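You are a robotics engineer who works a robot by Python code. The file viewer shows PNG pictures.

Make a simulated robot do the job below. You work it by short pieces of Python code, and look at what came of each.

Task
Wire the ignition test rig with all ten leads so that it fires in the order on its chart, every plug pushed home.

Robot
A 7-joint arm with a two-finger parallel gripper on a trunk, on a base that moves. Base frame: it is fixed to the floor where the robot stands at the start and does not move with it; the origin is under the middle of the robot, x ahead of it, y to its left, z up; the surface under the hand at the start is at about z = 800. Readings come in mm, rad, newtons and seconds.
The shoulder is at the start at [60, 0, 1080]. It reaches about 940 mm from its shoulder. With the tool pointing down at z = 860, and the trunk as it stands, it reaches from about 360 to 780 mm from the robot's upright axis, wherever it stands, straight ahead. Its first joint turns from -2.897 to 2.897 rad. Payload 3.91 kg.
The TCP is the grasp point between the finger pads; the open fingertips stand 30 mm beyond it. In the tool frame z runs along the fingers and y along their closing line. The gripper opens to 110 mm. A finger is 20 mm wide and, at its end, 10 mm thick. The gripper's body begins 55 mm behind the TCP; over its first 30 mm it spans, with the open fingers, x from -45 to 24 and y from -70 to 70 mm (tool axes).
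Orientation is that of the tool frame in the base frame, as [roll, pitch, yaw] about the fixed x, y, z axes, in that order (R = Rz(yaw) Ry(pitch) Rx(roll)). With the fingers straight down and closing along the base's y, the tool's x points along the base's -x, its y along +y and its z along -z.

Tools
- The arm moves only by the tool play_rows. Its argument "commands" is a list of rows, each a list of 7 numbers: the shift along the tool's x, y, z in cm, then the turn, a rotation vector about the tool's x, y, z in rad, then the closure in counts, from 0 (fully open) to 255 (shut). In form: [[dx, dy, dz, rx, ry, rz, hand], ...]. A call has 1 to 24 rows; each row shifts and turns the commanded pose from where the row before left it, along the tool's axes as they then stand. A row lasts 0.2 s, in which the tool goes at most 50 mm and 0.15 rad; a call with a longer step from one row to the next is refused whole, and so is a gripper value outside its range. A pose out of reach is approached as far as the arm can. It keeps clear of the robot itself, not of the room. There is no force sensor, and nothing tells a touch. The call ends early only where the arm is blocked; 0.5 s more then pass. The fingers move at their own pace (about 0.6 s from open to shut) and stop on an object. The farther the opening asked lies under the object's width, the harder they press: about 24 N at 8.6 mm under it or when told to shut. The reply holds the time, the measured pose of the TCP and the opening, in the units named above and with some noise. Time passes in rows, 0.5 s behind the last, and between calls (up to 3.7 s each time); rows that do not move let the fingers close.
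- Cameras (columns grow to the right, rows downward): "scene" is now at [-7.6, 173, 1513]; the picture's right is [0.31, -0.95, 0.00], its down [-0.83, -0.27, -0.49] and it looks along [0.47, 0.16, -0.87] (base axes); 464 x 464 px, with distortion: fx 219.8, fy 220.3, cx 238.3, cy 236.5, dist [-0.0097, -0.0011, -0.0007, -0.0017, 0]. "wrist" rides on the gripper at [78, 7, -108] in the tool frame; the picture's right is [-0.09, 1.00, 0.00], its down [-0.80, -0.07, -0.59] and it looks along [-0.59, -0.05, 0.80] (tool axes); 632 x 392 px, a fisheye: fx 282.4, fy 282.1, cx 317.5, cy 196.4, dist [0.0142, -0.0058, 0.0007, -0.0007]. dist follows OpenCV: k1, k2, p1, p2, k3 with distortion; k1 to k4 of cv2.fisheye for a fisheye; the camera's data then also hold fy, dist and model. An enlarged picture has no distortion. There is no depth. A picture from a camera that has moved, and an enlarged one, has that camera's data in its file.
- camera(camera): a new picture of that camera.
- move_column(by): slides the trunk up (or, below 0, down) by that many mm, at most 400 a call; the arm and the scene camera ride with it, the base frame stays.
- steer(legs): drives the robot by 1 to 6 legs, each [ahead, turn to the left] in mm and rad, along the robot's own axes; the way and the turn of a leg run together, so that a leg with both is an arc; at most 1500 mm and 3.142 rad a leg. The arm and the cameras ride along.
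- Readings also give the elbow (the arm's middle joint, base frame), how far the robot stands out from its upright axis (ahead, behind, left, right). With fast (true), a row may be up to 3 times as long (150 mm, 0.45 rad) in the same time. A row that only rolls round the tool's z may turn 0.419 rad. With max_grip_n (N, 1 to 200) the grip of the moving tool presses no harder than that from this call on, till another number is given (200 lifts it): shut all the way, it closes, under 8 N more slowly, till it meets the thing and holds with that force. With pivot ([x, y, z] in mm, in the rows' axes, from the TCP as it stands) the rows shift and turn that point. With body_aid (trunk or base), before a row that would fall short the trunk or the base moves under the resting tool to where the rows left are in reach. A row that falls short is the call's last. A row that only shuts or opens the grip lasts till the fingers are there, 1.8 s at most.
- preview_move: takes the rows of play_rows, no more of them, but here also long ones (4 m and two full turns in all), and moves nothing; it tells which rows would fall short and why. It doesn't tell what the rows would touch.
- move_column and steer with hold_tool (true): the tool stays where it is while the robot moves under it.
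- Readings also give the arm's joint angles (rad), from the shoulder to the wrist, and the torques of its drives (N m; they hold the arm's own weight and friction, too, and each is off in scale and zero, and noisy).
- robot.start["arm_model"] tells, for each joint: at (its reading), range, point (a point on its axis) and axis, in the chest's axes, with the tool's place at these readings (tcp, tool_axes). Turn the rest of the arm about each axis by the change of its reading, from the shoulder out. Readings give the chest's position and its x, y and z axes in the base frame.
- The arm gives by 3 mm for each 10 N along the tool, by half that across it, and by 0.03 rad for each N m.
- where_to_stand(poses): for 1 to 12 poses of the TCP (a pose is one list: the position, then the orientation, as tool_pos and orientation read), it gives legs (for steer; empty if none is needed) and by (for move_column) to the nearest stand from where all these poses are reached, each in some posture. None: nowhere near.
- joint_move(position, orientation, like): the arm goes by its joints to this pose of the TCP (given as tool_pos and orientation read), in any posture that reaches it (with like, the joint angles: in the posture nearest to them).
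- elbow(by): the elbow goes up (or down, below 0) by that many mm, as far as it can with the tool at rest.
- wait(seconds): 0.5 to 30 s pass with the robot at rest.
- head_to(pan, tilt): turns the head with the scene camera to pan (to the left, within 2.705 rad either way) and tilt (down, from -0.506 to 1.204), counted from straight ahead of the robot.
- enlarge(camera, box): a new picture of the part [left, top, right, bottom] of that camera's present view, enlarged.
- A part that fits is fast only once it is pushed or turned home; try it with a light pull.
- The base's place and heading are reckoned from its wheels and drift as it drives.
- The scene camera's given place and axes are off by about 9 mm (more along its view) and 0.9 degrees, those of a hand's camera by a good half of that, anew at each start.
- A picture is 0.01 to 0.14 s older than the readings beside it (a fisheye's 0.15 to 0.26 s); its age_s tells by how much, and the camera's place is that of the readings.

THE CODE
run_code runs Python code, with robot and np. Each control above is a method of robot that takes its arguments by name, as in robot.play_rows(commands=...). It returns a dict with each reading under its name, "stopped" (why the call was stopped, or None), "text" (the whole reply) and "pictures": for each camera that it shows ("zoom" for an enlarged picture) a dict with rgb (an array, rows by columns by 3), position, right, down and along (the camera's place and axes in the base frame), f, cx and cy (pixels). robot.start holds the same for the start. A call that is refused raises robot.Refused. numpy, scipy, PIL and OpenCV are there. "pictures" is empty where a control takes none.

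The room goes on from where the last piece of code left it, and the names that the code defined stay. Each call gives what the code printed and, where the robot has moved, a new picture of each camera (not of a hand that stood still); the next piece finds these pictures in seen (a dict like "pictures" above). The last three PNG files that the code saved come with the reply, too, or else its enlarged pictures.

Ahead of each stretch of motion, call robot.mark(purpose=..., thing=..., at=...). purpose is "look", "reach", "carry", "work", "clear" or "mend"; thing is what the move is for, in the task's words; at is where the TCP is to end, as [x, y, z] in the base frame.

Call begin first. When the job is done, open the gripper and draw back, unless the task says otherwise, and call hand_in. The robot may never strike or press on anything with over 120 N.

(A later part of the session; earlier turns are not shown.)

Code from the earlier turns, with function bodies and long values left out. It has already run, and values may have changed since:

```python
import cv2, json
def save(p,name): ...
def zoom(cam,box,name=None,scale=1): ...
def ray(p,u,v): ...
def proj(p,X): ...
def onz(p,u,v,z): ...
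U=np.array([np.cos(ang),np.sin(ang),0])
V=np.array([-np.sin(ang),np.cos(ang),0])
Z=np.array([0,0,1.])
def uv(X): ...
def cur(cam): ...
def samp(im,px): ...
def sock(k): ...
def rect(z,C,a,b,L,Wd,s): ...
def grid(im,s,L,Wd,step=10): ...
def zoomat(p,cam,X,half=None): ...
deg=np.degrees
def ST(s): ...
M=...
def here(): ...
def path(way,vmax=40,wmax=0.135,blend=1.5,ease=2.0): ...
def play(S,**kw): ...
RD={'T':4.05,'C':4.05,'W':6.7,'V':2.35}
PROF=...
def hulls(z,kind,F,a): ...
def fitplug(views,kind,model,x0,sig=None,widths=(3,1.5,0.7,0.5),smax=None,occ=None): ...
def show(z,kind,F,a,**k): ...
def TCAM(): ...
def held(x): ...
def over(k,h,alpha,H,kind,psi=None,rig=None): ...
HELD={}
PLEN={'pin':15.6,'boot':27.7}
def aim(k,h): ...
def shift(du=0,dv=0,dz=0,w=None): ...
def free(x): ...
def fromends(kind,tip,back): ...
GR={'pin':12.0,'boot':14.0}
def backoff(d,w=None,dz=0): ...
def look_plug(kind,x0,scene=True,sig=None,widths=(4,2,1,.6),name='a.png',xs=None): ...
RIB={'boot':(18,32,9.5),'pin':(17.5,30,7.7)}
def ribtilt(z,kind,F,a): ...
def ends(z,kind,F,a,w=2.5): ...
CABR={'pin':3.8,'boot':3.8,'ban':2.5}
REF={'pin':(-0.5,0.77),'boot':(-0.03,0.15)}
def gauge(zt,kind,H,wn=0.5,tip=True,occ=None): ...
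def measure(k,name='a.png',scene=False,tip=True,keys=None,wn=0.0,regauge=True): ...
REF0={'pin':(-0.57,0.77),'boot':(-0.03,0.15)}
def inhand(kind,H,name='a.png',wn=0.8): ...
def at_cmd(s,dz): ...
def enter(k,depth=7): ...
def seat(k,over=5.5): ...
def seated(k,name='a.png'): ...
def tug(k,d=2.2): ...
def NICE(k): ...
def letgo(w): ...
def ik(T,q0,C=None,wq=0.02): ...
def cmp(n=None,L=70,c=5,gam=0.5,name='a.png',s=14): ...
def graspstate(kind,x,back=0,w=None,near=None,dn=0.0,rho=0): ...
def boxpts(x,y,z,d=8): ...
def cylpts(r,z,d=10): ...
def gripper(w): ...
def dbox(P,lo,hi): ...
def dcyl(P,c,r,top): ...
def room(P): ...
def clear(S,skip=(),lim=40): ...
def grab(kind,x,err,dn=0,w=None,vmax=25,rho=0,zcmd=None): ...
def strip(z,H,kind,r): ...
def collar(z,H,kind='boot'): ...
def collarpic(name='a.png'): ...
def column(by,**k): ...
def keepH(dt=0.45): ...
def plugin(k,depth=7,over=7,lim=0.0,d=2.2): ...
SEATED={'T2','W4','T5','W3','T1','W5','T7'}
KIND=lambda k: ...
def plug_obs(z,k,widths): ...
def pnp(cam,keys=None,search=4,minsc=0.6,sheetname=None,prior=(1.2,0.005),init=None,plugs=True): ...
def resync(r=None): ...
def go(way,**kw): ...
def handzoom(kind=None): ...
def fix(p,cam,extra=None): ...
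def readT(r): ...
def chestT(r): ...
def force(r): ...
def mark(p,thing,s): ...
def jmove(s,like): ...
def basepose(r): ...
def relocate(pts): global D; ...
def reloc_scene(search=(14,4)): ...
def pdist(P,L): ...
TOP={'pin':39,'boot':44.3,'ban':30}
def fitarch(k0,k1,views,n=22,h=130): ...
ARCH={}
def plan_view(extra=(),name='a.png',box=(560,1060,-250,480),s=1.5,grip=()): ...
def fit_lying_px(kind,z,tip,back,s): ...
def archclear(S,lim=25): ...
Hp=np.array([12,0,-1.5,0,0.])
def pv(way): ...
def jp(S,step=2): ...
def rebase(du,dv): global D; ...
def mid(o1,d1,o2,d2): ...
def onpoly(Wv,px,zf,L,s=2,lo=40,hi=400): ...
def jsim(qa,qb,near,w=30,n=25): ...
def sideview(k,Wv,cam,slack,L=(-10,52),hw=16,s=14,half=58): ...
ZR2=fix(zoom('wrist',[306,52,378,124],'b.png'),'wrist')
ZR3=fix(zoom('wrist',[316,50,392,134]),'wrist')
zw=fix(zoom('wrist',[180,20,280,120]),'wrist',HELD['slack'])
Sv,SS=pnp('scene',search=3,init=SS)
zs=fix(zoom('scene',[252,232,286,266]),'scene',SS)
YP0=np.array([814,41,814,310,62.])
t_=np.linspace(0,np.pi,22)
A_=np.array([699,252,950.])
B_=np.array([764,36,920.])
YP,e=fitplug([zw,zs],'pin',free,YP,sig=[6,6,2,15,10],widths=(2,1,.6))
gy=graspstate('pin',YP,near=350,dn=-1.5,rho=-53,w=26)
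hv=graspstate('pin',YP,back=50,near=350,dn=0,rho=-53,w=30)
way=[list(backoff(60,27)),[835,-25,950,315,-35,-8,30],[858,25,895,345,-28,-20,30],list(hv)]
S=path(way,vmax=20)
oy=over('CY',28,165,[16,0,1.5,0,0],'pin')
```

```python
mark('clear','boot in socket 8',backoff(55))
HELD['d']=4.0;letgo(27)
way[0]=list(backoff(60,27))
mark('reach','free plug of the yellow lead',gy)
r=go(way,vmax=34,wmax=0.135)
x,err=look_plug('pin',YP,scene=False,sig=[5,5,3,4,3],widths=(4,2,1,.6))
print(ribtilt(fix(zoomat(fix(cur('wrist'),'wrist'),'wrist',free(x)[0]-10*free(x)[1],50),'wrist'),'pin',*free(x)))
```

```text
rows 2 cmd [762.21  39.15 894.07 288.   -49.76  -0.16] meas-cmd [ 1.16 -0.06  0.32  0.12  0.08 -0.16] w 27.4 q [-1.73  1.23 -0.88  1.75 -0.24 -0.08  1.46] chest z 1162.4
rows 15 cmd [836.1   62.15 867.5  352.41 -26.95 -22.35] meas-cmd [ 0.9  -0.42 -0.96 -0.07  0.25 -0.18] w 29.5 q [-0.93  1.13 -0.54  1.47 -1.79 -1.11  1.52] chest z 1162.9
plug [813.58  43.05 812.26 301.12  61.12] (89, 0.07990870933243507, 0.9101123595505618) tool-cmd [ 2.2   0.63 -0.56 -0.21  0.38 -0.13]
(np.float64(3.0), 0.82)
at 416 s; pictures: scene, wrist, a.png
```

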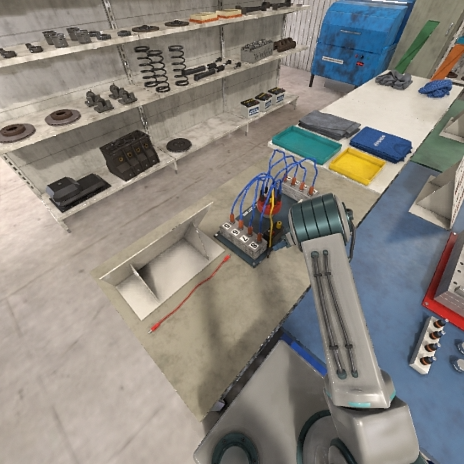

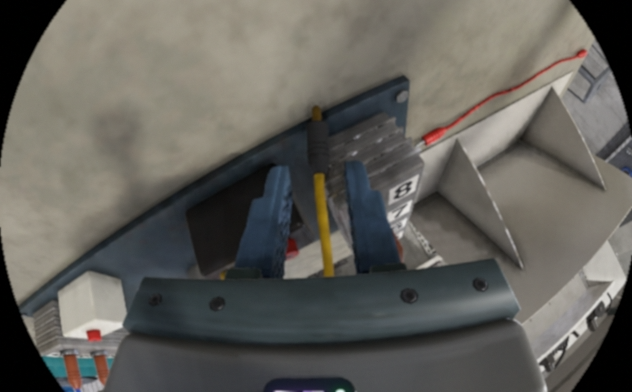

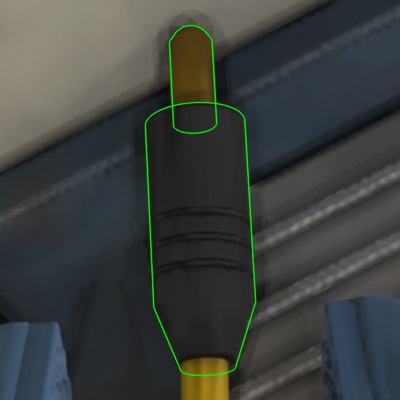

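```python
Wv=fix(cur('wrist'),'wrist');F,a=free(x);z=fix(zoomat(Wv,'wrist',F-5*a,55),'wrist');x2=x.copy()
for it in range(3):
    F,a=free(x2);e=np.array(ends(z,'pin',F,a))-REF0['pin'];F=F+(z['position']-F)*(e[0]-e[1])/54.4+a*e.mean();x2[:3]=uv(F)
print(x2,e)
if np.linalg.norm(x2[:3]-x[:3])<3.5: x[:3]=(x[:3]+2*x2[:3])/3
r=grab('pin',x,err*[.9,.8,1,0,0,0],dn=-1.5,rho=-54,w=26,vmax=20)
inhand('pin',[16,0,1.5,0,0],wn=0.6);print(ribtilt(HELD['zt0'],'pin',*held(HELD['H'])))
```

```text
[815.22  43.18 813.31 301.12  61.12] [0. 0.]
rows 6 cmd [807.27  49.28 827.1  351.44 -27.04 -23.  ] meas-cmd [ 0.73  2.09  0.05 -0.09  0.08  0.15] w 14.0 q [-0.95  1.21 -0.49  1.4  -1.74 -1.06  1.54] chest z 1162.9
F [ 0.27 -0.7   1.47]
in hand [17.01 -0.01  2.69  0.96 -0.23] tip n 2.95 left [ 0.01 -0.  ] (0.10452443408435191, 0.7123287671232876)
(np.float64(2.5), 0.75)
at 418 s; pictures: scene, wrist, a.png
```

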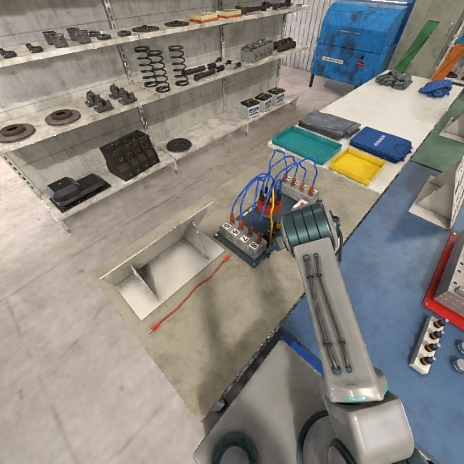

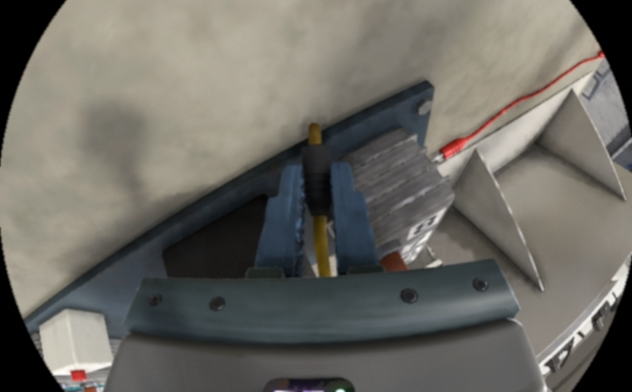

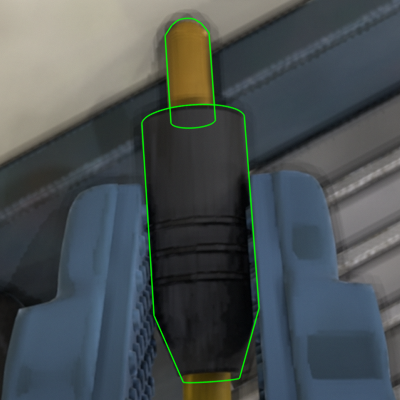

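```python
H=gauge(HELD['zt0'],'pin',[17,0,2.1,2.7,-0.2],0.6);HELD.update(H=H,H0=H.copy());GR['pin']=12.0
oy=over('CY',24.5,168,HELD['H'],'pin');oy[:3]+=[-1,-0.5,1];print(oy)
carry=[[830,55,875,350,-31,-17],[832,120,955,348,-42,-3],[790,150,948,348,oy[4],0],list(oy)]
S=path(carry,vmax=20);S[:,6]=14;ARCH_Y=ARCH.pop(('Yf','x'));clear(S,lim=30);archclear(S,lim=40)
mark('carry','free plug of the yellow lead to the coil tower',oy)
r=go(carry,vmax=30)
HELD.pop('slack',None)
off=measure('CY',regauge=False);cmp(name='b.png')
zc=zoom('scene',[235,165,315,255],'c.png',2)
```

```text
in hand [17.24 -0.05  1.88  2.52 -0.06] tip n 2.56 left [-0.  0.] (0.10541043297038928, 0.697986577181208)
[775.54 153.08 938.45 348.   -47.52  -0.06]
clearances {'fingers-table': (22, 0), 'fingers-bankR': (6, 0), 'fingers-towers': (22, 0), 'fingers-coil': (13, 0), 'fingers-plugs': (26, 0)}
arches {}
rows 10 cmd [775.54 153.08 938.45 348.   -47.52  -0.06] meas-cmd [ 1.08 -0.46  1.87  0.06 -0.2   0.08] w 14.0 q [-0.93  1.03 -0.5   1.51 -1.31 -0.83  1.06] chest z 1162.6
pnp wrist ['t2', 't4', 'w1', 'w2', 'w7', 'w4', 'w8', 'V12', 'CY', 'CP'] med 0.37 max 1.03 slack [-0.62 -0.77 -3.32] [ 8.13 -0.66  1.44]
tool-cmd [ 3.2   0.64 -0.69 -0.03  0.28 -0.08] 
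tip-sock [2.34 0.06 9.31] face-sock [ 2.27  0.1  24.81] lean deg [ 0.25 -0.13] F [-0.09 -0.18 -1.02]
at 421 s; pictures: scene, wrist, a.png, b.png, c.png
```

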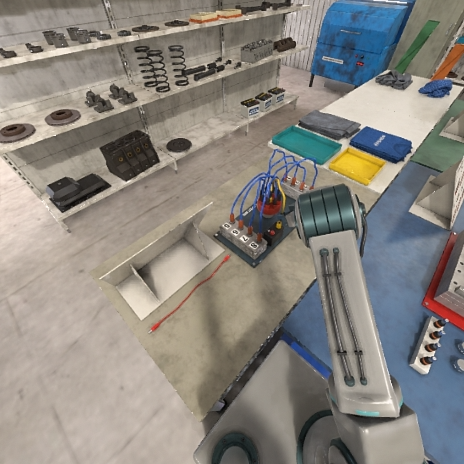

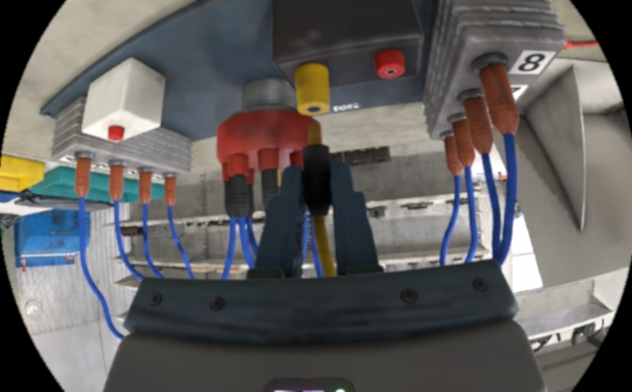

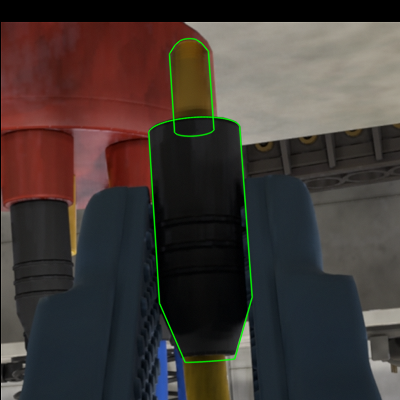

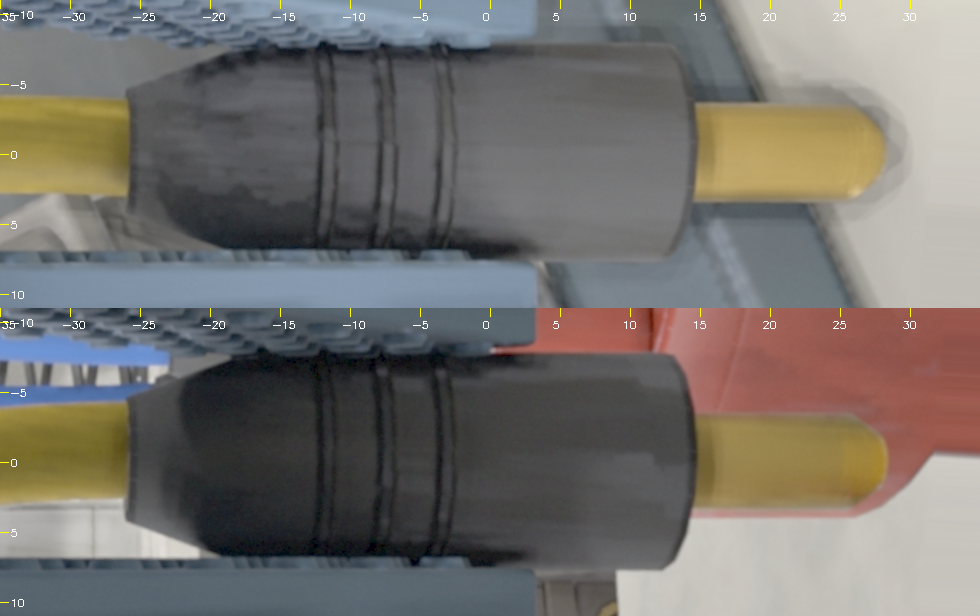

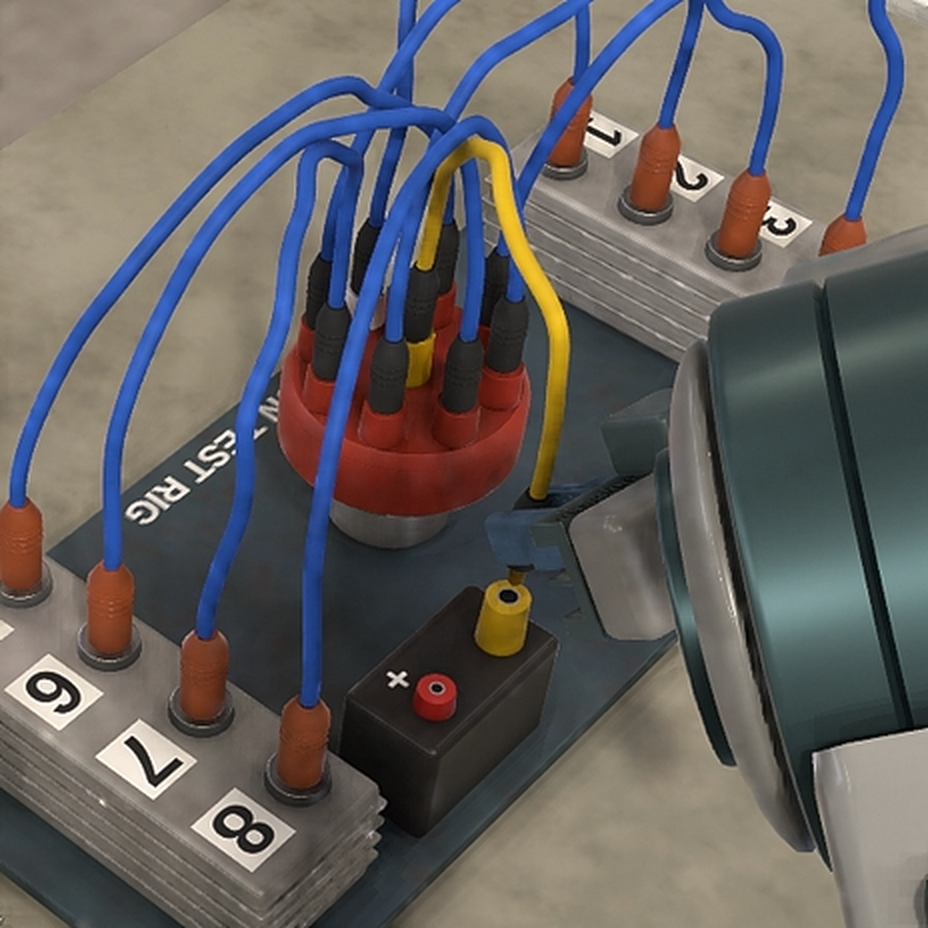

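```python
Sv,SS=pnp('scene',search=3,init=SS)
def tipcheck(k,name='a.png',half=7):
    kind=HELD['kind'];Fw,aw=HELD['Fw'],HELD['aw'];zs=fix(zoomat(Sv,'scene',sock(k)+8*Z,half),'scene',SS)
    im=(255*(zs['rgb']/255.)**0.7).astype(np.uint8).copy();im=cv2.resize(im,None,fx=1.5,fy=1.5,interpolation=cv2.INTER_CUBIC)
    for h in hulls(zs,kind,Fw,aw): cv2.polylines(im,[np.round(((h+.5)*1.5-.5)*16).astype(np.int32)],True,(0,255,0),1,cv2.LINE_AA,4)
    t=np.linspace(0,2*np.pi,40);rd=RD[k[0] if k!='CP' else 'V'];P=sock(k)+rd*(np.cos(t)[:,None]*U+np.sin(t)[:,None]*V)
    cv2.polylines(im,[np.round(((proj(zs,P)+.5)*1.5-.5)*16).astype(np.int32)],True,(0,255,255),1,cv2.LINE_AA,4);save(im,name)
    tp=Fw+aw*PLEN[kind];Wp=(HELD['Tt']@TCAM())[:3,3];d=(Wp-tp)/np.linalg.norm(Wp-tp);print('px per mm toward wrist camera',(proj(zs,tp+d)-proj(zs,tp))*1.5)
tipcheck('CY')
```

```text
pnp scene ['CY', 'CP'] med 0.15 max 0.15 slack [ 6.85  2.94 -3.44] [ 0.07 -0.99 -2.06]
px per mm toward wrist camera [[3.43 1.8 ]]
at 421 s; pictures: a.png
```

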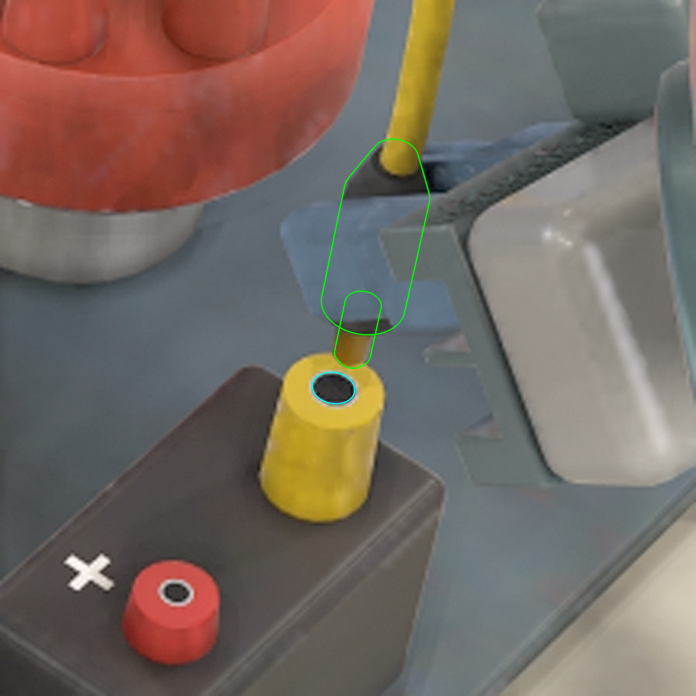

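```python
def sidefit(k,name='a.png',s=30):
    kind=HELD['kind'];Fw,aw=HELD['Fw'],HELD['aw'];zs=fix(zoomat(Sv,'scene',sock(k)+8*Z,7),'scene',SS);tp=Fw+aw*PLEN[kind]
    v=zs['position']-tp;e=np.cross(aw,v);e/=np.linalg.norm(e)
    a=np.arange(-12,22,1/s);b=np.arange(-12,12,1/s);P=tp+a[:,None,None]*aw+b[None,:,None]*e
    im=samp(zs['rgb'].astype(np.float32),proj(zs,P.reshape(-1,3))).reshape(len(a),len(b),3);im=(255*(np.clip(im,0,255)/255.)**0.7).astype(np.uint8).copy()
    r_=PROF[kind][2][1]
    for y in(-r_,0,r_):
        for yy in range(0,len(a),24): cv2.line(im,(int((y+12)*s),yy),(int((y+12)*s),yy+8),(0,255,0),1)
    hc=(sock(k)-tp)@e;cv2.line(im,(int((hc+12)*s),len(a)-500),(int((hc+12)*s),len(a)-1),(0,255,255),1)
    Wp=(HELD['Tt']@TCAM())[:3,3];d=(Wp-tp)/np.linalg.norm(Wp-tp);print('right per mm toward wrist camera',d@e,'e',uv(e),'hole',hc);save(im,name)
sidefit('CY')
```

```text
right per mm toward wrist camera -0.6903354549750844 e [-0.89 -0.46 -0.  ] hole 2.1292942923446736
at 421 s; pictures: a.png
```

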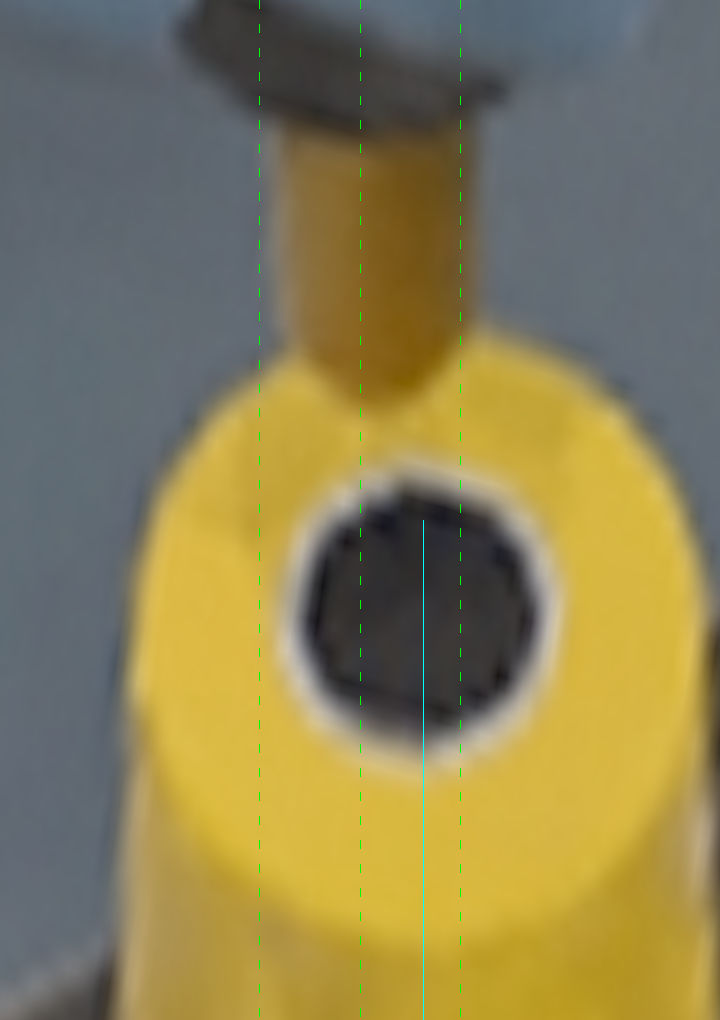

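```python
HELD['H'][2]-=0.8;HELD['H'][1]+=0.05;HELD['H'][4]+=0.2
off=measure('CY',regauge=False,name=None)
mark('work','push the plug into '+NICE('CY'),at_cmd(aim('CY',0),-15.5))
r=play(np.array([at_cmd(aim('CY',6),0),at_cmd(aim('CY',3.0),0)]))
off=measure('CY',regauge=False,name=None)
if np.hypot(*off[:2])<1.3:
    if enter('CY',6): print('gap',seat('CY',9))
    else: print('did not enter');measure('CY',regauge=False)
```

```text
pnp wrist ['t2', 't4', 'w1', 'w2', 'w7', 'w4', 'w8', 'V12', 'CY', 'CP'] med 0.38 max 1.02 slack [-0.61 -0.75 -3.32] [ 8.25 -0.7   1.43]
tool-cmd [ 3.2   0.63 -0.69 -0.04  0.28 -0.08] 
tip-sock [1.54 0.12 9.35] face-sock [ 1.48  0.21 24.85] lean deg [ 0.22 -0.33] F [-0.09 -0.18 -1.02]
rows 2 cmd [774.12 152.77 932.11 348.   -47.81   0.22] meas-cmd [ 0.64  1.11 -0.19  0.06  0.08 -0.19] w 14.0 q [-0.93  1.05 -0.49  1.5  -1.3  -0.82  1.05] chest z 1162.6
pnp wrist ['t2', 't4', 'w1', 'w2', 'w7', 'w4', 'w8', 'V12', 'CY', 'CP'] med 0.33 max 1.02 slack [-1.31  0.62 -3.06] [ 2.52  2.49 -2.98]
tool-cmd [ 2.83  0.23  0.45  0.16  0.2  -0.09] 
tip-sock [-0.41 -0.41  4.13] face-sock [-0.39 -0.41 19.63] lean deg [-0.08 -0.  ] F [ 1.26 -1.14 -0.33]
rows 5 cmd [774.48 153.18 921.97 348.   -47.73   0.23] meas-cmd [ 0.14 -0.85  0.14  0.09 -0.23 -0.29] w 14.0 q [-0.92  1.06 -0.48  1.5  -1.28 -0.82  1.03] chest z 1162.6
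pnp wrist ['t2', 't4', 'w1', 'w2', 'w7', 'w4', 'w8', 'V12', 'CP'] med 0.23 max 0.78 slack [-0.77  0.03 -1.99] [-0.13  1.13 -2.82]
tool-cmd [ 2.47  0.29  0.3   0.21 -0.21 -0.21] 
tip-sock [-0.61  0.05 -6.14] face-sock [-0.49  0.05  9.36] lean deg [-0.43 -0.03] F [ 1.35 -3.02  4.05]
rows 5 cmd [774.48 153.18 903.47 348.   -47.73   0.23] meas-cmd [ 0.23 -0.05 11.36  0.31 -0.8  -0.33] w 14.0 q [-0.91  1.09 -0.47  1.49 -1.25 -0.83  1.  ] chest z 1163.3
slip 0.05
pnp wrist ['t2', 't4', 'w3', 'w7', 'w4', 'w8', 'V12', 'CP'] med 0.19 max 0.50 slack [-1.44 -1.68 -1.55] [ 2.95 -0.41 -1.37]
tool-cmd [ 2.38  0.36  8.92  0.35 -0.7  -0.26] 
tip-sock [ -0.98   0.15 -16.07] face-sock [-0.73  0.15 -0.57] lean deg [-0.92  0.02] F [-0.28 -1.54 18.17]
gap -0.5742809540960252
at 424 s; pictures: scene, wrist, a.png
```

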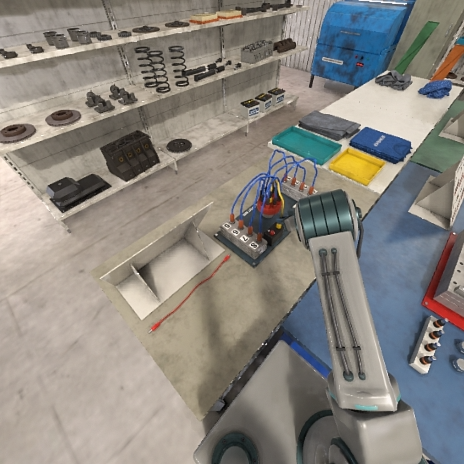

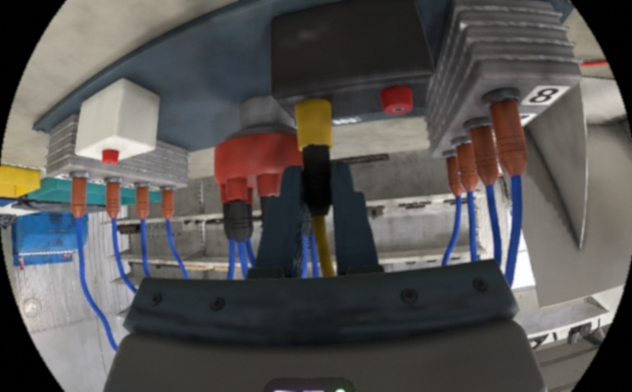

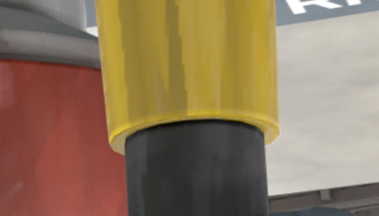

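```python
print('gap after pull',tug('CY',4.0))
print(RD)
for zz,px in((ZR2,[(302,566),(301,447),(297,95)]),):
    print([uv(onz(zz,*p_,804.3)) for p_ in px],uv(zz['position']))
save(ZR3['rgb'],'b.png')
```

```text
rows 2 cmd [774.48 153.18 915.95 348.   -47.73   0.23] meas-cmd [-0.96 -0.19 -0.83  0.13 -0.   -0.02] w 14.0 q [-0.93  1.08 -0.49  1.49 -1.26 -0.83  1.02] chest z 1161.1
slip -0.00
pnp wrist ['t2', 't4', 'w1', 'w2', 'w3', 'w7', 'w4', 'w8', 'V12', 'CP'] med 0.18 max 0.52 slack [-0.88 -2.63 -2.34] [-3.65  0.41  3.08]
tool-cmd [ 2.21  0.37 -3.53  0.12 -0.26 -0.22] 
tip-sock [ -0.9    0.13 -16.05] face-sock [-0.77  0.14 -0.55] lean deg [-0.48 -0.03] F [ 1.46 -4.25  0.63]
gap after pull -0.5461185511433087
{'T': 4.0, 'C': 4.0, 'W': 6.55, 'V': 2.35}
[array([703.25, -57.87, 804.3 ]), array([702.54, -70.76, 804.3 ]), array([ 700.8 , -103.73,  804.3 ])] [ 713.11 -154.66 1012.83]
at 425 s; pictures: scene, wrist, a.png, b.png
```

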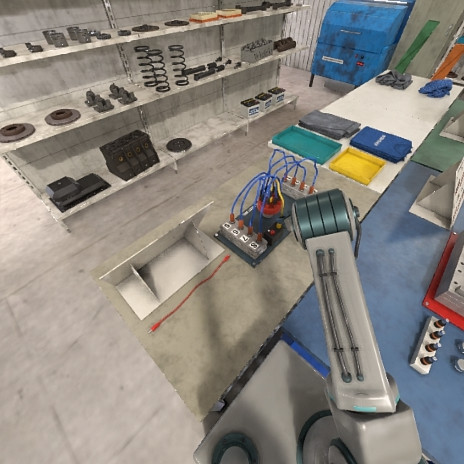

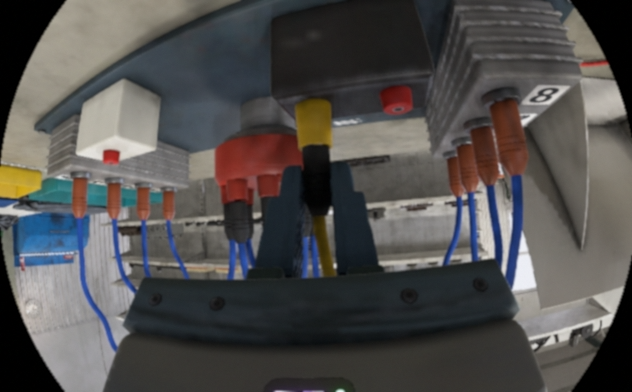

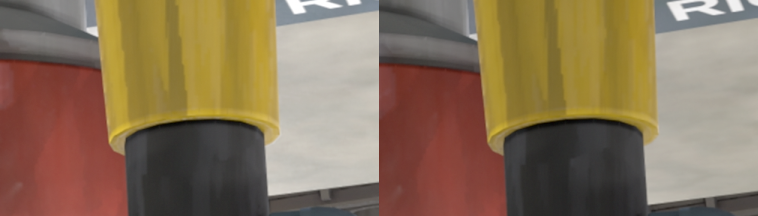

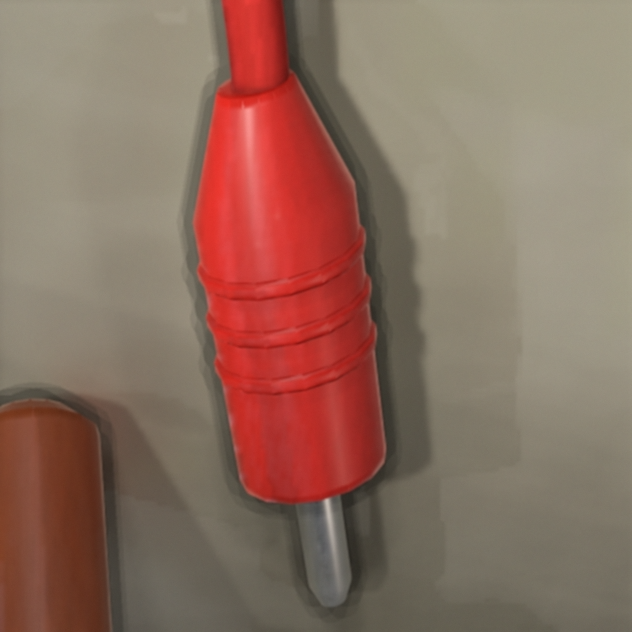

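```python
r=play(np.array([shift(0,0,3.2)]));HELD['d']=6.0;print('gap after pull',seated('CY'))
ims=[]
for zz,px in((ZR2,[(302,566),(297,95)]),(ZR3,[(332,603),(255,88)])):
    A_,B_=[onz(zz,*p_,804.6) for p_ in px];a=(A_-B_)/np.linalg.norm(A_-B_);C=(A_+B_)/2;v=zz['position']-C;e=np.cross(a,v);e/=np.linalg.norm(e)
    print(uv(A_),uv(B_),'view angle to axis',deg(np.arccos(v@a/np.linalg.norm(v))))
    ims.append(grid(rect(zz,C,a,e,56,20,24),24,56,20,2))
save(np.vstack(ims),'b.png')
```

```text
rows 1 cmd [774.48 153.18 919.15 348.   -47.73   0.23] meas-cmd [-1.08 -0.18 -4.02  0.09  0.23 -0.13] w 14.0 q [-0.93  1.08 -0.49  1.49 -1.27 -0.83  1.03] chest z 1162.4
slip 0.01
pnp wrist ['t2', 't4', 'w1', 'w3', 'w7', 'w4', 'w8', 'V12', 'CP'] med 0.16 max 0.47 slack [-1.71 -2.25 -1.22] [-3.78  1.55 -1.85]
tool-cmd [ 2.22  0.24 -6.67  0.24 -0.01  0.06] 
tip-sock [ -0.72   0.13 -16.  ] face-sock [-0.67  0.07 -0.5 ] lean deg [-0.17  0.2 ] F [-1.16 -2.33 -8.03]
gap after pull -0.4959366267968335
[703.27 -58.   804.6 ] [ 700.81 -103.8   804.6 ] view angle to axis 109.28731754203137
[689.22 -61.07 804.6 ] [ 694.12 -107.32  804.6 ] view angle to axis 115.69616137142854
at 425 s; pictures: scene, wrist, a.png, b.png
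```

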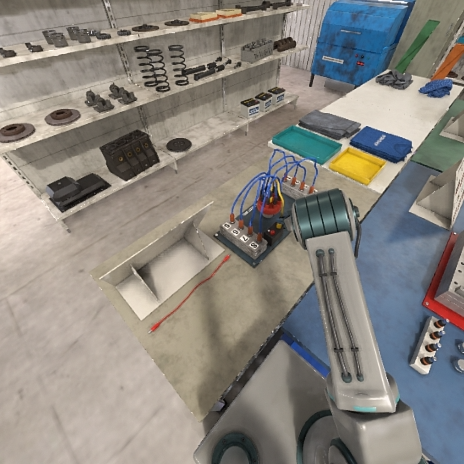

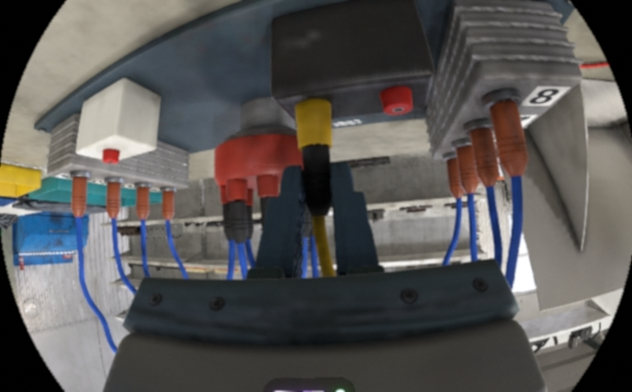

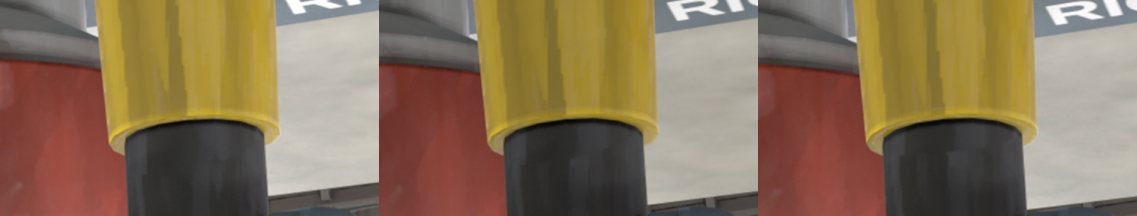

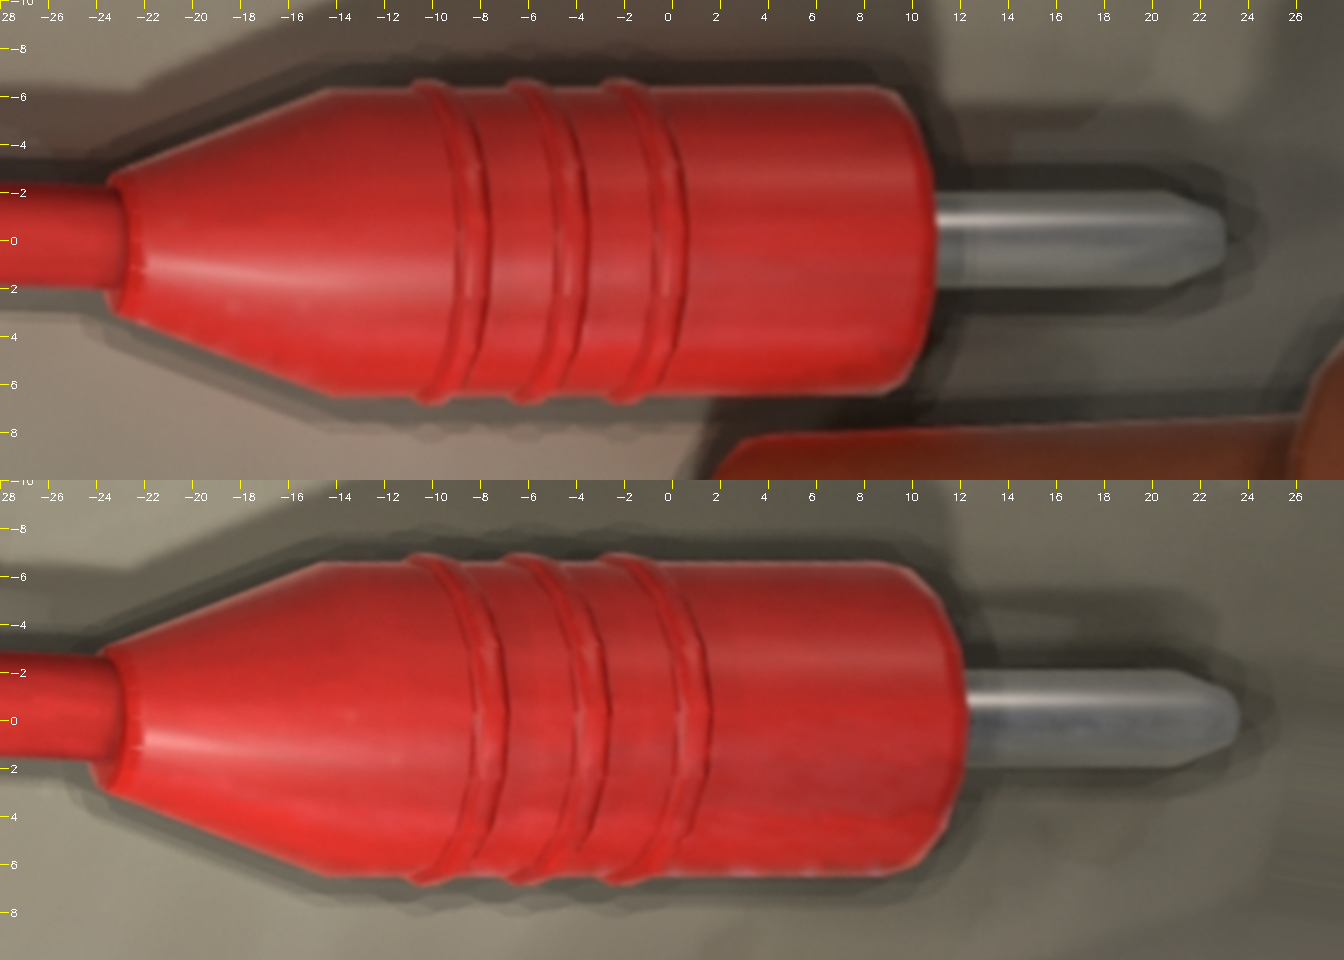

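```python
SEATED.add('CY')
PROF['ban']=[(-14.2,1.1),(-13.6,1.4),(-12.1,2.0),(0,2.0),(0.01,6.45),(22.8,6.45),(31.9,2.9)];PLEN['ban']=14.2;GR['ban']=10.0;CABR['ban']=2.1;RIB['ban']=(9,20.5,6.45);TOP['ban']=32;REF['ban']=(0,0);REF0['ban']=(0,0)
Sv,SS=pnp('scene',search=3,init=SS)
z1=fix(zoom('scene',[204,243,242,281],'a.png',1.5),'scene',SS)
z2=fix(zoom('scene',[120,195,260,345],'b.png',2),'scene',SS)
```

```text
pnp scene ['CP'] med 0.00 max 0.00 slack [ 6.86  2.95 -3.45] [-0.14 -0.86 -2.02]
at 425 s; pictures: a.png, b.png
```

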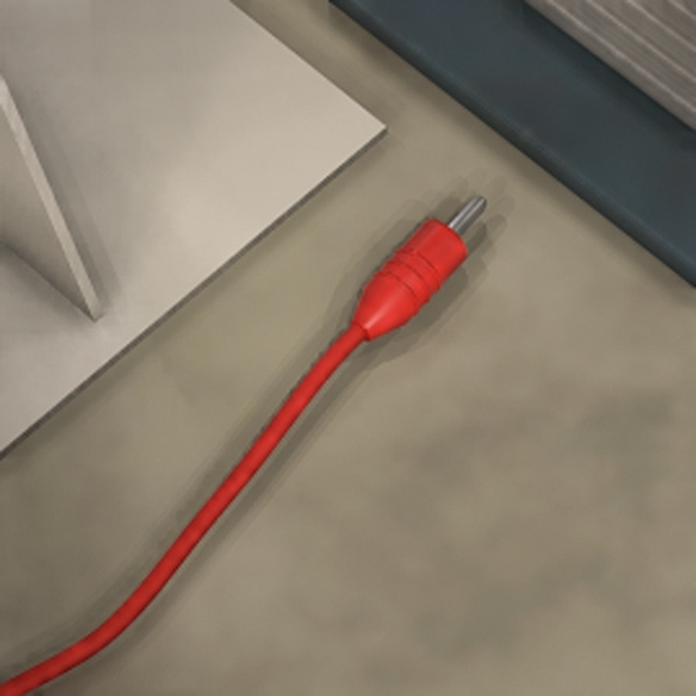

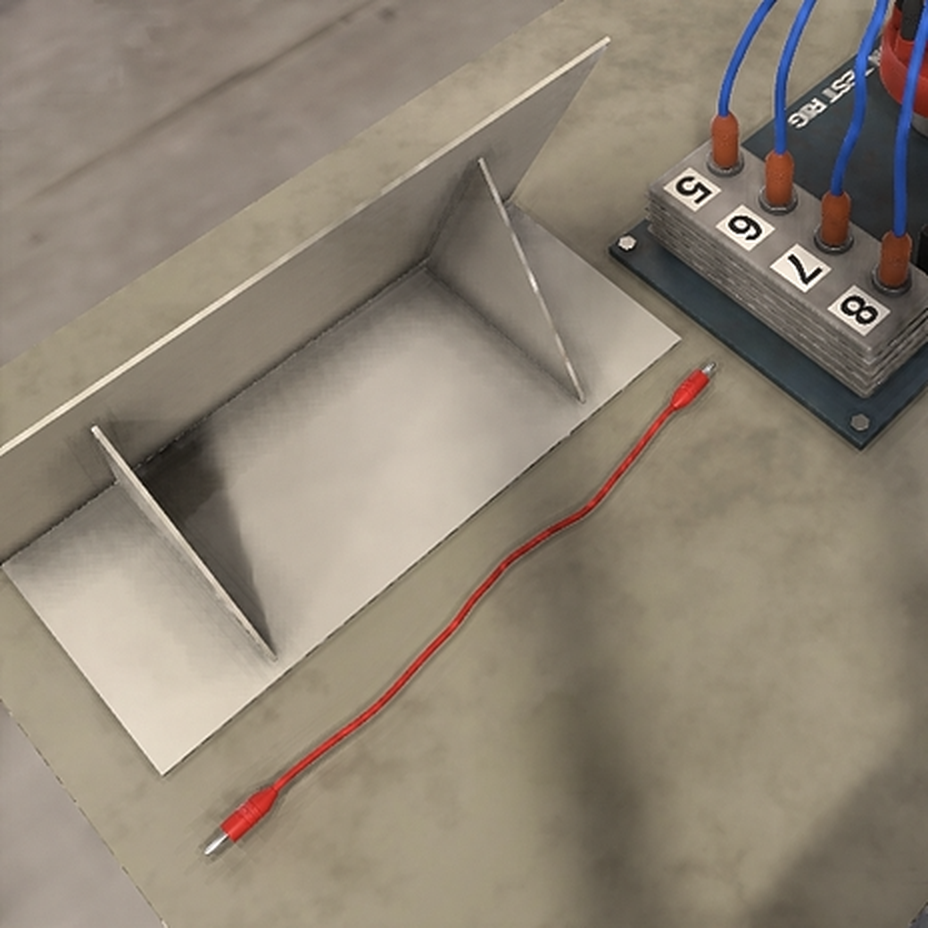

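```python
A_=onz(z1,484/1.5,200/1.5,804.6);B_=onz(z1,361/1.5,331/1.5,804.6);XR=fromends('ban',A_,B_);XR[3]%=360;print(XR,np.linalg.norm(A_-B_))
gb_=uv(onz(z1,98/1.5,318/1.5,801));o_,d_=ray(z2,481/2,161/2);t=(gb_[1]-uv(o_)[1])/uv(d_)[1];gt_=uv(o_+t*d_);print('brace',gb_,gt_,'plate corner',uv(onz(z1,386/1.5,127/1.5,801)))
print('far plug',uv(onz(z2,206/2,854/2,804.6)),uv(onz(z2,276/2,787/2,804.6)))
ARCH[('brace','x')]=np.array([gb_,gt_])
ARCH[('TC','CY')]=np.array([(660,236,957),(666,232,1005),(690,218,1045),(725,200,1058),(760,180,1035),(778,162,990),(778,153,935)],float)
for rho in(0,10,20,-10):
    g=graspstate('ban',XR,near=450,dn=2.3,rho=rho,w=24);print(rho,g);hv=g.copy();hv[2]=862;clear([g,hv],lim=40);archclear([g,hv],lim=50)
```

```text
[693.63 -79.31 804.6   95.93  -0.  ] 45.789333374397856
brace [ 647.81 -148.82  801.  ] [ 588.26 -148.82 1004.15] plate corner [658.27 -64.63 801.  ]
far plug [ 715.6  -491.78  804.6 ] [ 713.29 -444.29  804.6 ]
0 [694.66 -89.26 806.9  455.93  45.     0.    24.  ]
clearances {'fingers-table': (1, 0)}
arches {'fingers-brace': (32, 0), 'body-brace': (4, 0), 'wrist-brace': (47, 0)}
10 [695.06 -89.22 806.87 455.93  45.    10.    24.  ]
clearances {'fingers-table': (-3, 0), 'body-table': (39, 0)}
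arches {'fingers-brace': (38, 0), 'body-brace': (18, 0)}
20 [695.45 -89.18 806.76 455.93  45.    20.    24.  ]
clearances {'fingers-table': (-6, 0), 'body-table': (25, 0)}
arches {'fingers-brace': (43, 0), 'body-brace': (31, 0)}
-10 [694.27 -89.3  806.87 455.93  45.   -10.    24.  ]
clearances {'fingers-table': (-3, 0), 'body-table': (39, 0), 'wrist-chart': (16, 1)}
arches {'fingers-brace': (25, 0), 'body-brace': (-4, 0), 'wrist-brace': (32, 0)}
at 425 s; pictures: none, as the robot has not moved
```

```python
XRy=XR+[0,0,0,4,0];g=graspstate('ban',XRy,near=450,dn=2.3,w=26);hov=g.copy();hov[2]=858;archclear([g],lim=50)
b=backoff(30,22)
way=[list(b),[865,130,955,352,-40,0,24],[885,0,960,400,-2,0,26],[790,-110,915,448,38,0,26],list(hov)]
S=path(way,wmax=.14);clear(S[1:],lim=35);archclear(S[1:],lim=40);jp(S,3)
Hr=np.array([10,0,-2.3,0,0.]);ocp=over('CP',23,178,Hr,'ban');print(ocp)
carry=[[705,-92,835,459,43],[800,-110,870,450,30],[930,-40,900,425,0],[975,100,920,390,-30],[870,115,925,362,-45],list(ocp)]
print(pv(way+[g]+carry)['text'])
for al in(165,178,190):
    o=over('CP',23,al,Hr,'ban');S=[np.r_[o,12],np.r_[o,20]-[0,0,23,0,0,0,0]];print(al);clear(S,lim=30);archclear(S,lim=40)
```

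```text
arches {'fingers-brace': (34, 0), 'body-brace': (9, 0)}
clearances {'fingers-plugs': (20, 0)}
arches {'fingers-TC': (20, 0), 'body-brace': (24, 21)}
0 [782. 151. 925. 348. -48.] [-0.93  1.05 -0.5   1.53 -1.27 -0.83  1.02] 0.0
3 [863. 122. 955. 355. -38.] [-0.96  0.91 -0.61  1.69 -1.56 -0.92  1.06] 0.0
6 [874.  73. 957. 373. -23.] [-1.1   0.9  -0.73  1.66 -1.92 -1.    1.12] 0.0
9 [882.  22. 959. 392.  -8.] [-1.3   0.89 -0.82  1.69 -2.18 -0.99  1.09] 0.0
12 [865. -23. 950. 410.   6.] [-1.55  0.93 -0.89  1.72 -2.38 -0.88  1.06] 0.0
15 [829. -65. 933. 428.  22.] [-1.8   1.03 -0.95  1.75 -2.52 -0.72  1.06] 0.0
18 [ 790. -104.  914.  446.   37.] [-2.04  1.17 -1.    1.79 -2.6  -0.5   1.07] 0.0
21 [704. -91. 863. 459.  44.] [-2.    1.39 -1.    1.55 -2.62 -0.4   1.09] 0.0
22 [695. -89. 858. 460.  45.] [-1.99  1.41 -1.    1.52 -2.62 -0.4   1.09] 0.0
[782.32 104.95 912.41 358.   -45.     0.  ]
would fall short: row 4, 5 (row 4: the arm would meet the robot's body; short by 9.0 mm and 0.052 rad; another posture of the arm reaches the last pose; with body_aid the robot looks for a place from which the rows are in reach)
165
clearances {'fingers-towers': (5, 1), 'fingers-plugs': (20, 1), 'fingers-bankR': (26, 1), 'fingers-coil': (14, 1)}
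arches {'fingers-TC': (30, 0)}
178
clearances {'fingers-towers': (5, 1), 'fingers-plugs': (21, 1), 'fingers-bankR': (27, 1), 'fingers-coil': (14, 1)}
arches {'fingers-TC': (29, 0)}
190
clearances {'fingers-towers': (5, 1), 'fingers-plugs': (17, 1), 'fingers-bankR': (30, 1), 'fingers-coil': (14, 1)}
arches {'fingers-TC': (23, 0), 'body-TC': (34, 0)}
at 425 s; pictures: scene, wrist
```

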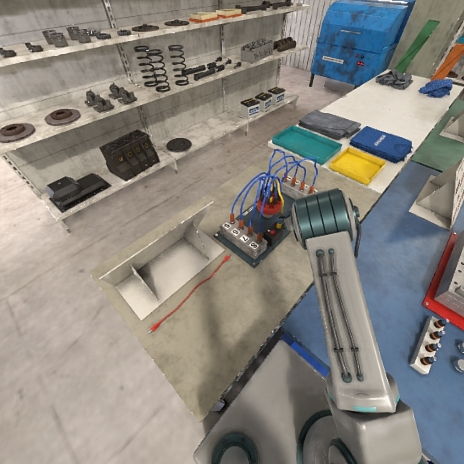

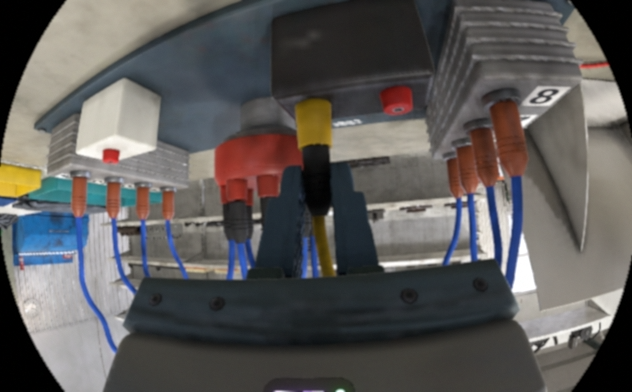

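```python
C_=chestT(M['last'])
st=np.array([875,120,960,352,-40,0.]);en=np.array([745,-115,915,456,40,0.])
qa=M['q'].copy()
for t in np.linspace(0,1,6): qa,e=ik(ST(here()+(st-here())*t),qa)
for seed in([-1.1,.9,0,1.7,-1.5,.8,-.5],[-.9,.95,.3,1.7,-1.5,.9,-.6],[-1.3,.9,-.2,1.7,-1.5,.6,-.4]):
    qb,e=ik(ST(en),np.array(seed));print(qa,qb,e)
    S=jsim(qa,qb,st[3]);print(np.round(S[::4,:6]));clear(S,lim=50);archclear(S,lim=60)
    qq=qb.copy()
    for s in[hov,g]: qq,e=ik(ST(s),qq);print('  ',qq)
```

```text
[-0.94  0.88 -0.6   1.77 -1.49 -0.91  1.  ] [-1.24  0.89  0.22  1.73 -1.34  0.85 -0.78] 0.00016235125924519904
[[ 875.  120.  960.  352.  -40.    0.]
 [ 833.  100.  928.  364.  -32.   15.]
 [ 798.   71.  904.  381.  -19.   26.]
 [ 772.   34.  891.  403.   -1.   31.]
 [ 754.  -11.  888.  425.   18.   27.]
 [ 745.  -61.  896.  442.   32.   16.]
 [ 745. -115.  915.  456.   40.    0.]]
clearances {'fingers-plugs': (0, 11), 'fingers-bankR': (3, 15), 'fingers-towers': (11, 12), 'fingers-coil': (34, 8), 'body-plugs': (40, 12)}
arches {'fingers-TC': (48, 5), 'fingers-T3': (-4, 12), 'body-T3': (2, 11), 'fingers-T6': (34, 13), 'body-T6': (28, 12), 'wrist-T3': (56, 11)}
   [-1.28  1.09  0.15  1.52 -1.46  0.84 -0.76]
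   [-1.3   1.21  0.13  1.45 -1.5   0.82 -0.7 ]
[-0.94  0.88 -0.6   1.77 -1.49 -0.91  1.  ] [-1.09  0.93  0.42  1.73 -1.46  0.98 -0.75] 6.92462759376503e-05
[[ 875.  120.  960.  352.  -40.    0.]
 [ 837.   98.  918.  365.  -31.   14.]
 [ 805.   67.  888.  382.  -18.   25.]
 [ 779.   28.  873.  403.   -0.   29.]
 [ 760.  -16.  872.  425.   18.   25.]
 [ 749.  -64.  887.  442.   31.   15.]
 [ 745. -115.  915.  456.   40.    0.]]
clearances {'fingers-bankR': (0, 10), 'fingers-towers': (3, 13), 'fingers-coil': (21, 9), 'fingers-plugs': (0, 11), 'body-plugs': (27, 12)}
arches {'fingers-TC': (55, 5), 'fingers-T3': (2, 12), 'body-T3': (0, 11), 'wrist-T3': (52, 11), 'body-T6': (35, 12), 'fingers-T6': (45, 13)}
   [-1.15  1.12  0.34  1.52 -1.59  0.97 -0.75]
   [-1.17  1.23  0.32  1.45 -1.64  0.95 -0.7 ]
[-0.94  0.88 -0.6   1.77 -1.49 -0.91  1.  ] [-1.36  0.88  0.05  1.73 -1.24  0.75 -0.82] 0.00028999354539262364
[[ 875.  120.  960.  352.  -40.    0.]
 [ 831.  102.  934.  364.  -33.   16.]
 [ 794.   74.  915.  381.  -19.   28.]
 [ 766.   38.  903.  403.   -1.   32.]
 [ 749.   -7.  899.  425.   18.   28.]
 [ 742.  -59.  903.  443.   32.   16.]
 [ 745. -115.  915.  456.   40.    0.]]
clearances {'fingers-plugs': (0, 12), 'fingers-bankR': (14, 16), 'fingers-coil': (41, 8), 'fingers-towers': (17, 12), 'body-plugs': (48, 12)}
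arches {'fingers-TC': (45, 5), 'fingers-T3': (-4, 12), 'body-T3': (4, 11), 'fingers-T6': (24, 14), 'body-T6': (25, 12), 'wrist-T3': (59, 11)}
   [-1.39  1.09 -0.01  1.52 -1.34  0.74 -0.78]
   [-1.4   1.2  -0.03  1.45 -1.38  0.72 -0.72]
at 425 s; pictures: none, as the robot has not moved
```

```python
for st,en in [([905,20,975,355,-35,0],[800,-135,930,452,40,0]),([910,-40,975,358,-30,0],[760,-125,915,456,42,0]),([900,-70,970,360,-25,0],[730,-110,890,458,44,0])]:
    st=np.array(st,float);en=np.array(en,float);qa=M['q'].copy();mid_=np.array([875,120,960,352,-40,0.])
    for t in np.linspace(0,1,5): qa,e=ik(ST(here()+(mid_-here())*t),qa)
    for t in np.linspace(0,1,5): qa,e=ik(ST(mid_+(st-mid_)*t),qa)
    qb,e=ik(ST(en),np.array([-1.3,.9,0,1.7,-1.4,.7,-.6]));print(qa,qb,e)
    S=jsim(qa,qb,st[3]);print(np.round(S[::4,:6]));clear(S,lim=60);archclear(S,lim=70)
    print(pv([b,mid_,st])['text'])
```

```text
[-1.1   0.68 -0.64  2.08 -1.52 -0.81  0.91] [-1.35  0.77  0.09  1.91 -1.27  0.79 -0.67] 6.230138071413131e-05
[[ 905.   20.  975.  355.  -35.   -0.]
 [ 875.   11.  947.  368.  -27.   14.]
 [ 848.   -5.  927.  385.  -14.   23.]
 [ 826.  -28.  915.  405.    3.   27.]
 [ 811.  -58.  912.  424.   19.   23.]
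 [ 802.  -94.  917.  440.   32.   14.]
 [ 800. -135.  930.  452.   40.    0.]]
clearances {'fingers-plugs': (58, 11), 'fingers-bankR': (51, 13)}
arches {'fingers-T3': (62, 10)}
every row is in reach
[-1.22  0.6  -0.65  2.19 -1.58 -0.71  0.95] [-1.37  0.86  0.07  1.8  -1.32  0.79 -0.71] 6.90256240449019e-05
[[ 910.  -40.  975.  358.  -30.   -0.]
 [ 878.  -33.  949.  373.  -22.   14.]
 [ 845.  -34.  930.  392.   -9.   24.]
 [ 815.  -44.  918.  412.    8.   27.]
 [ 790.  -63.  912.  431.   23.   23.]
 [ 771.  -90.  911.  445.   35.   13.]
 [ 760. -125.  915.  456.   42.    0.]]
clearances {'fingers-bankR': (55, 15)}
arches {'fingers-T3': (68, 12)}
every row is in reach
[-1.33  0.59 -0.66  2.19 -1.69 -0.65  1.09] [-1.37  0.96  0.05  1.68 -1.36  0.78 -0.72] 8.124952013192538e-05
[[ 900.  -70.  970.  360.  -25.   -0.]
 [ 862.  -53.  946.  377.  -18.   15.]
 [ 823.  -45.  927.  396.   -5.   25.]
 [ 789.  -48.  913.  417.   11.   28.]
 [ 760.  -60.  903.  435.   27.   24.]
 [ 740.  -82.  895.  449.   38.   14.]
 [ 730. -110.  890.  458.   44.    0.]]
clearances {'fingers-bankR': (43, 15), 'fingers-plugs': (57, 12)}
arches {'fingers-T3': (62, 11), 'body-brace': (66, 24)}
every row is in reach
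at 425 s; pictures: scene, wrist
```

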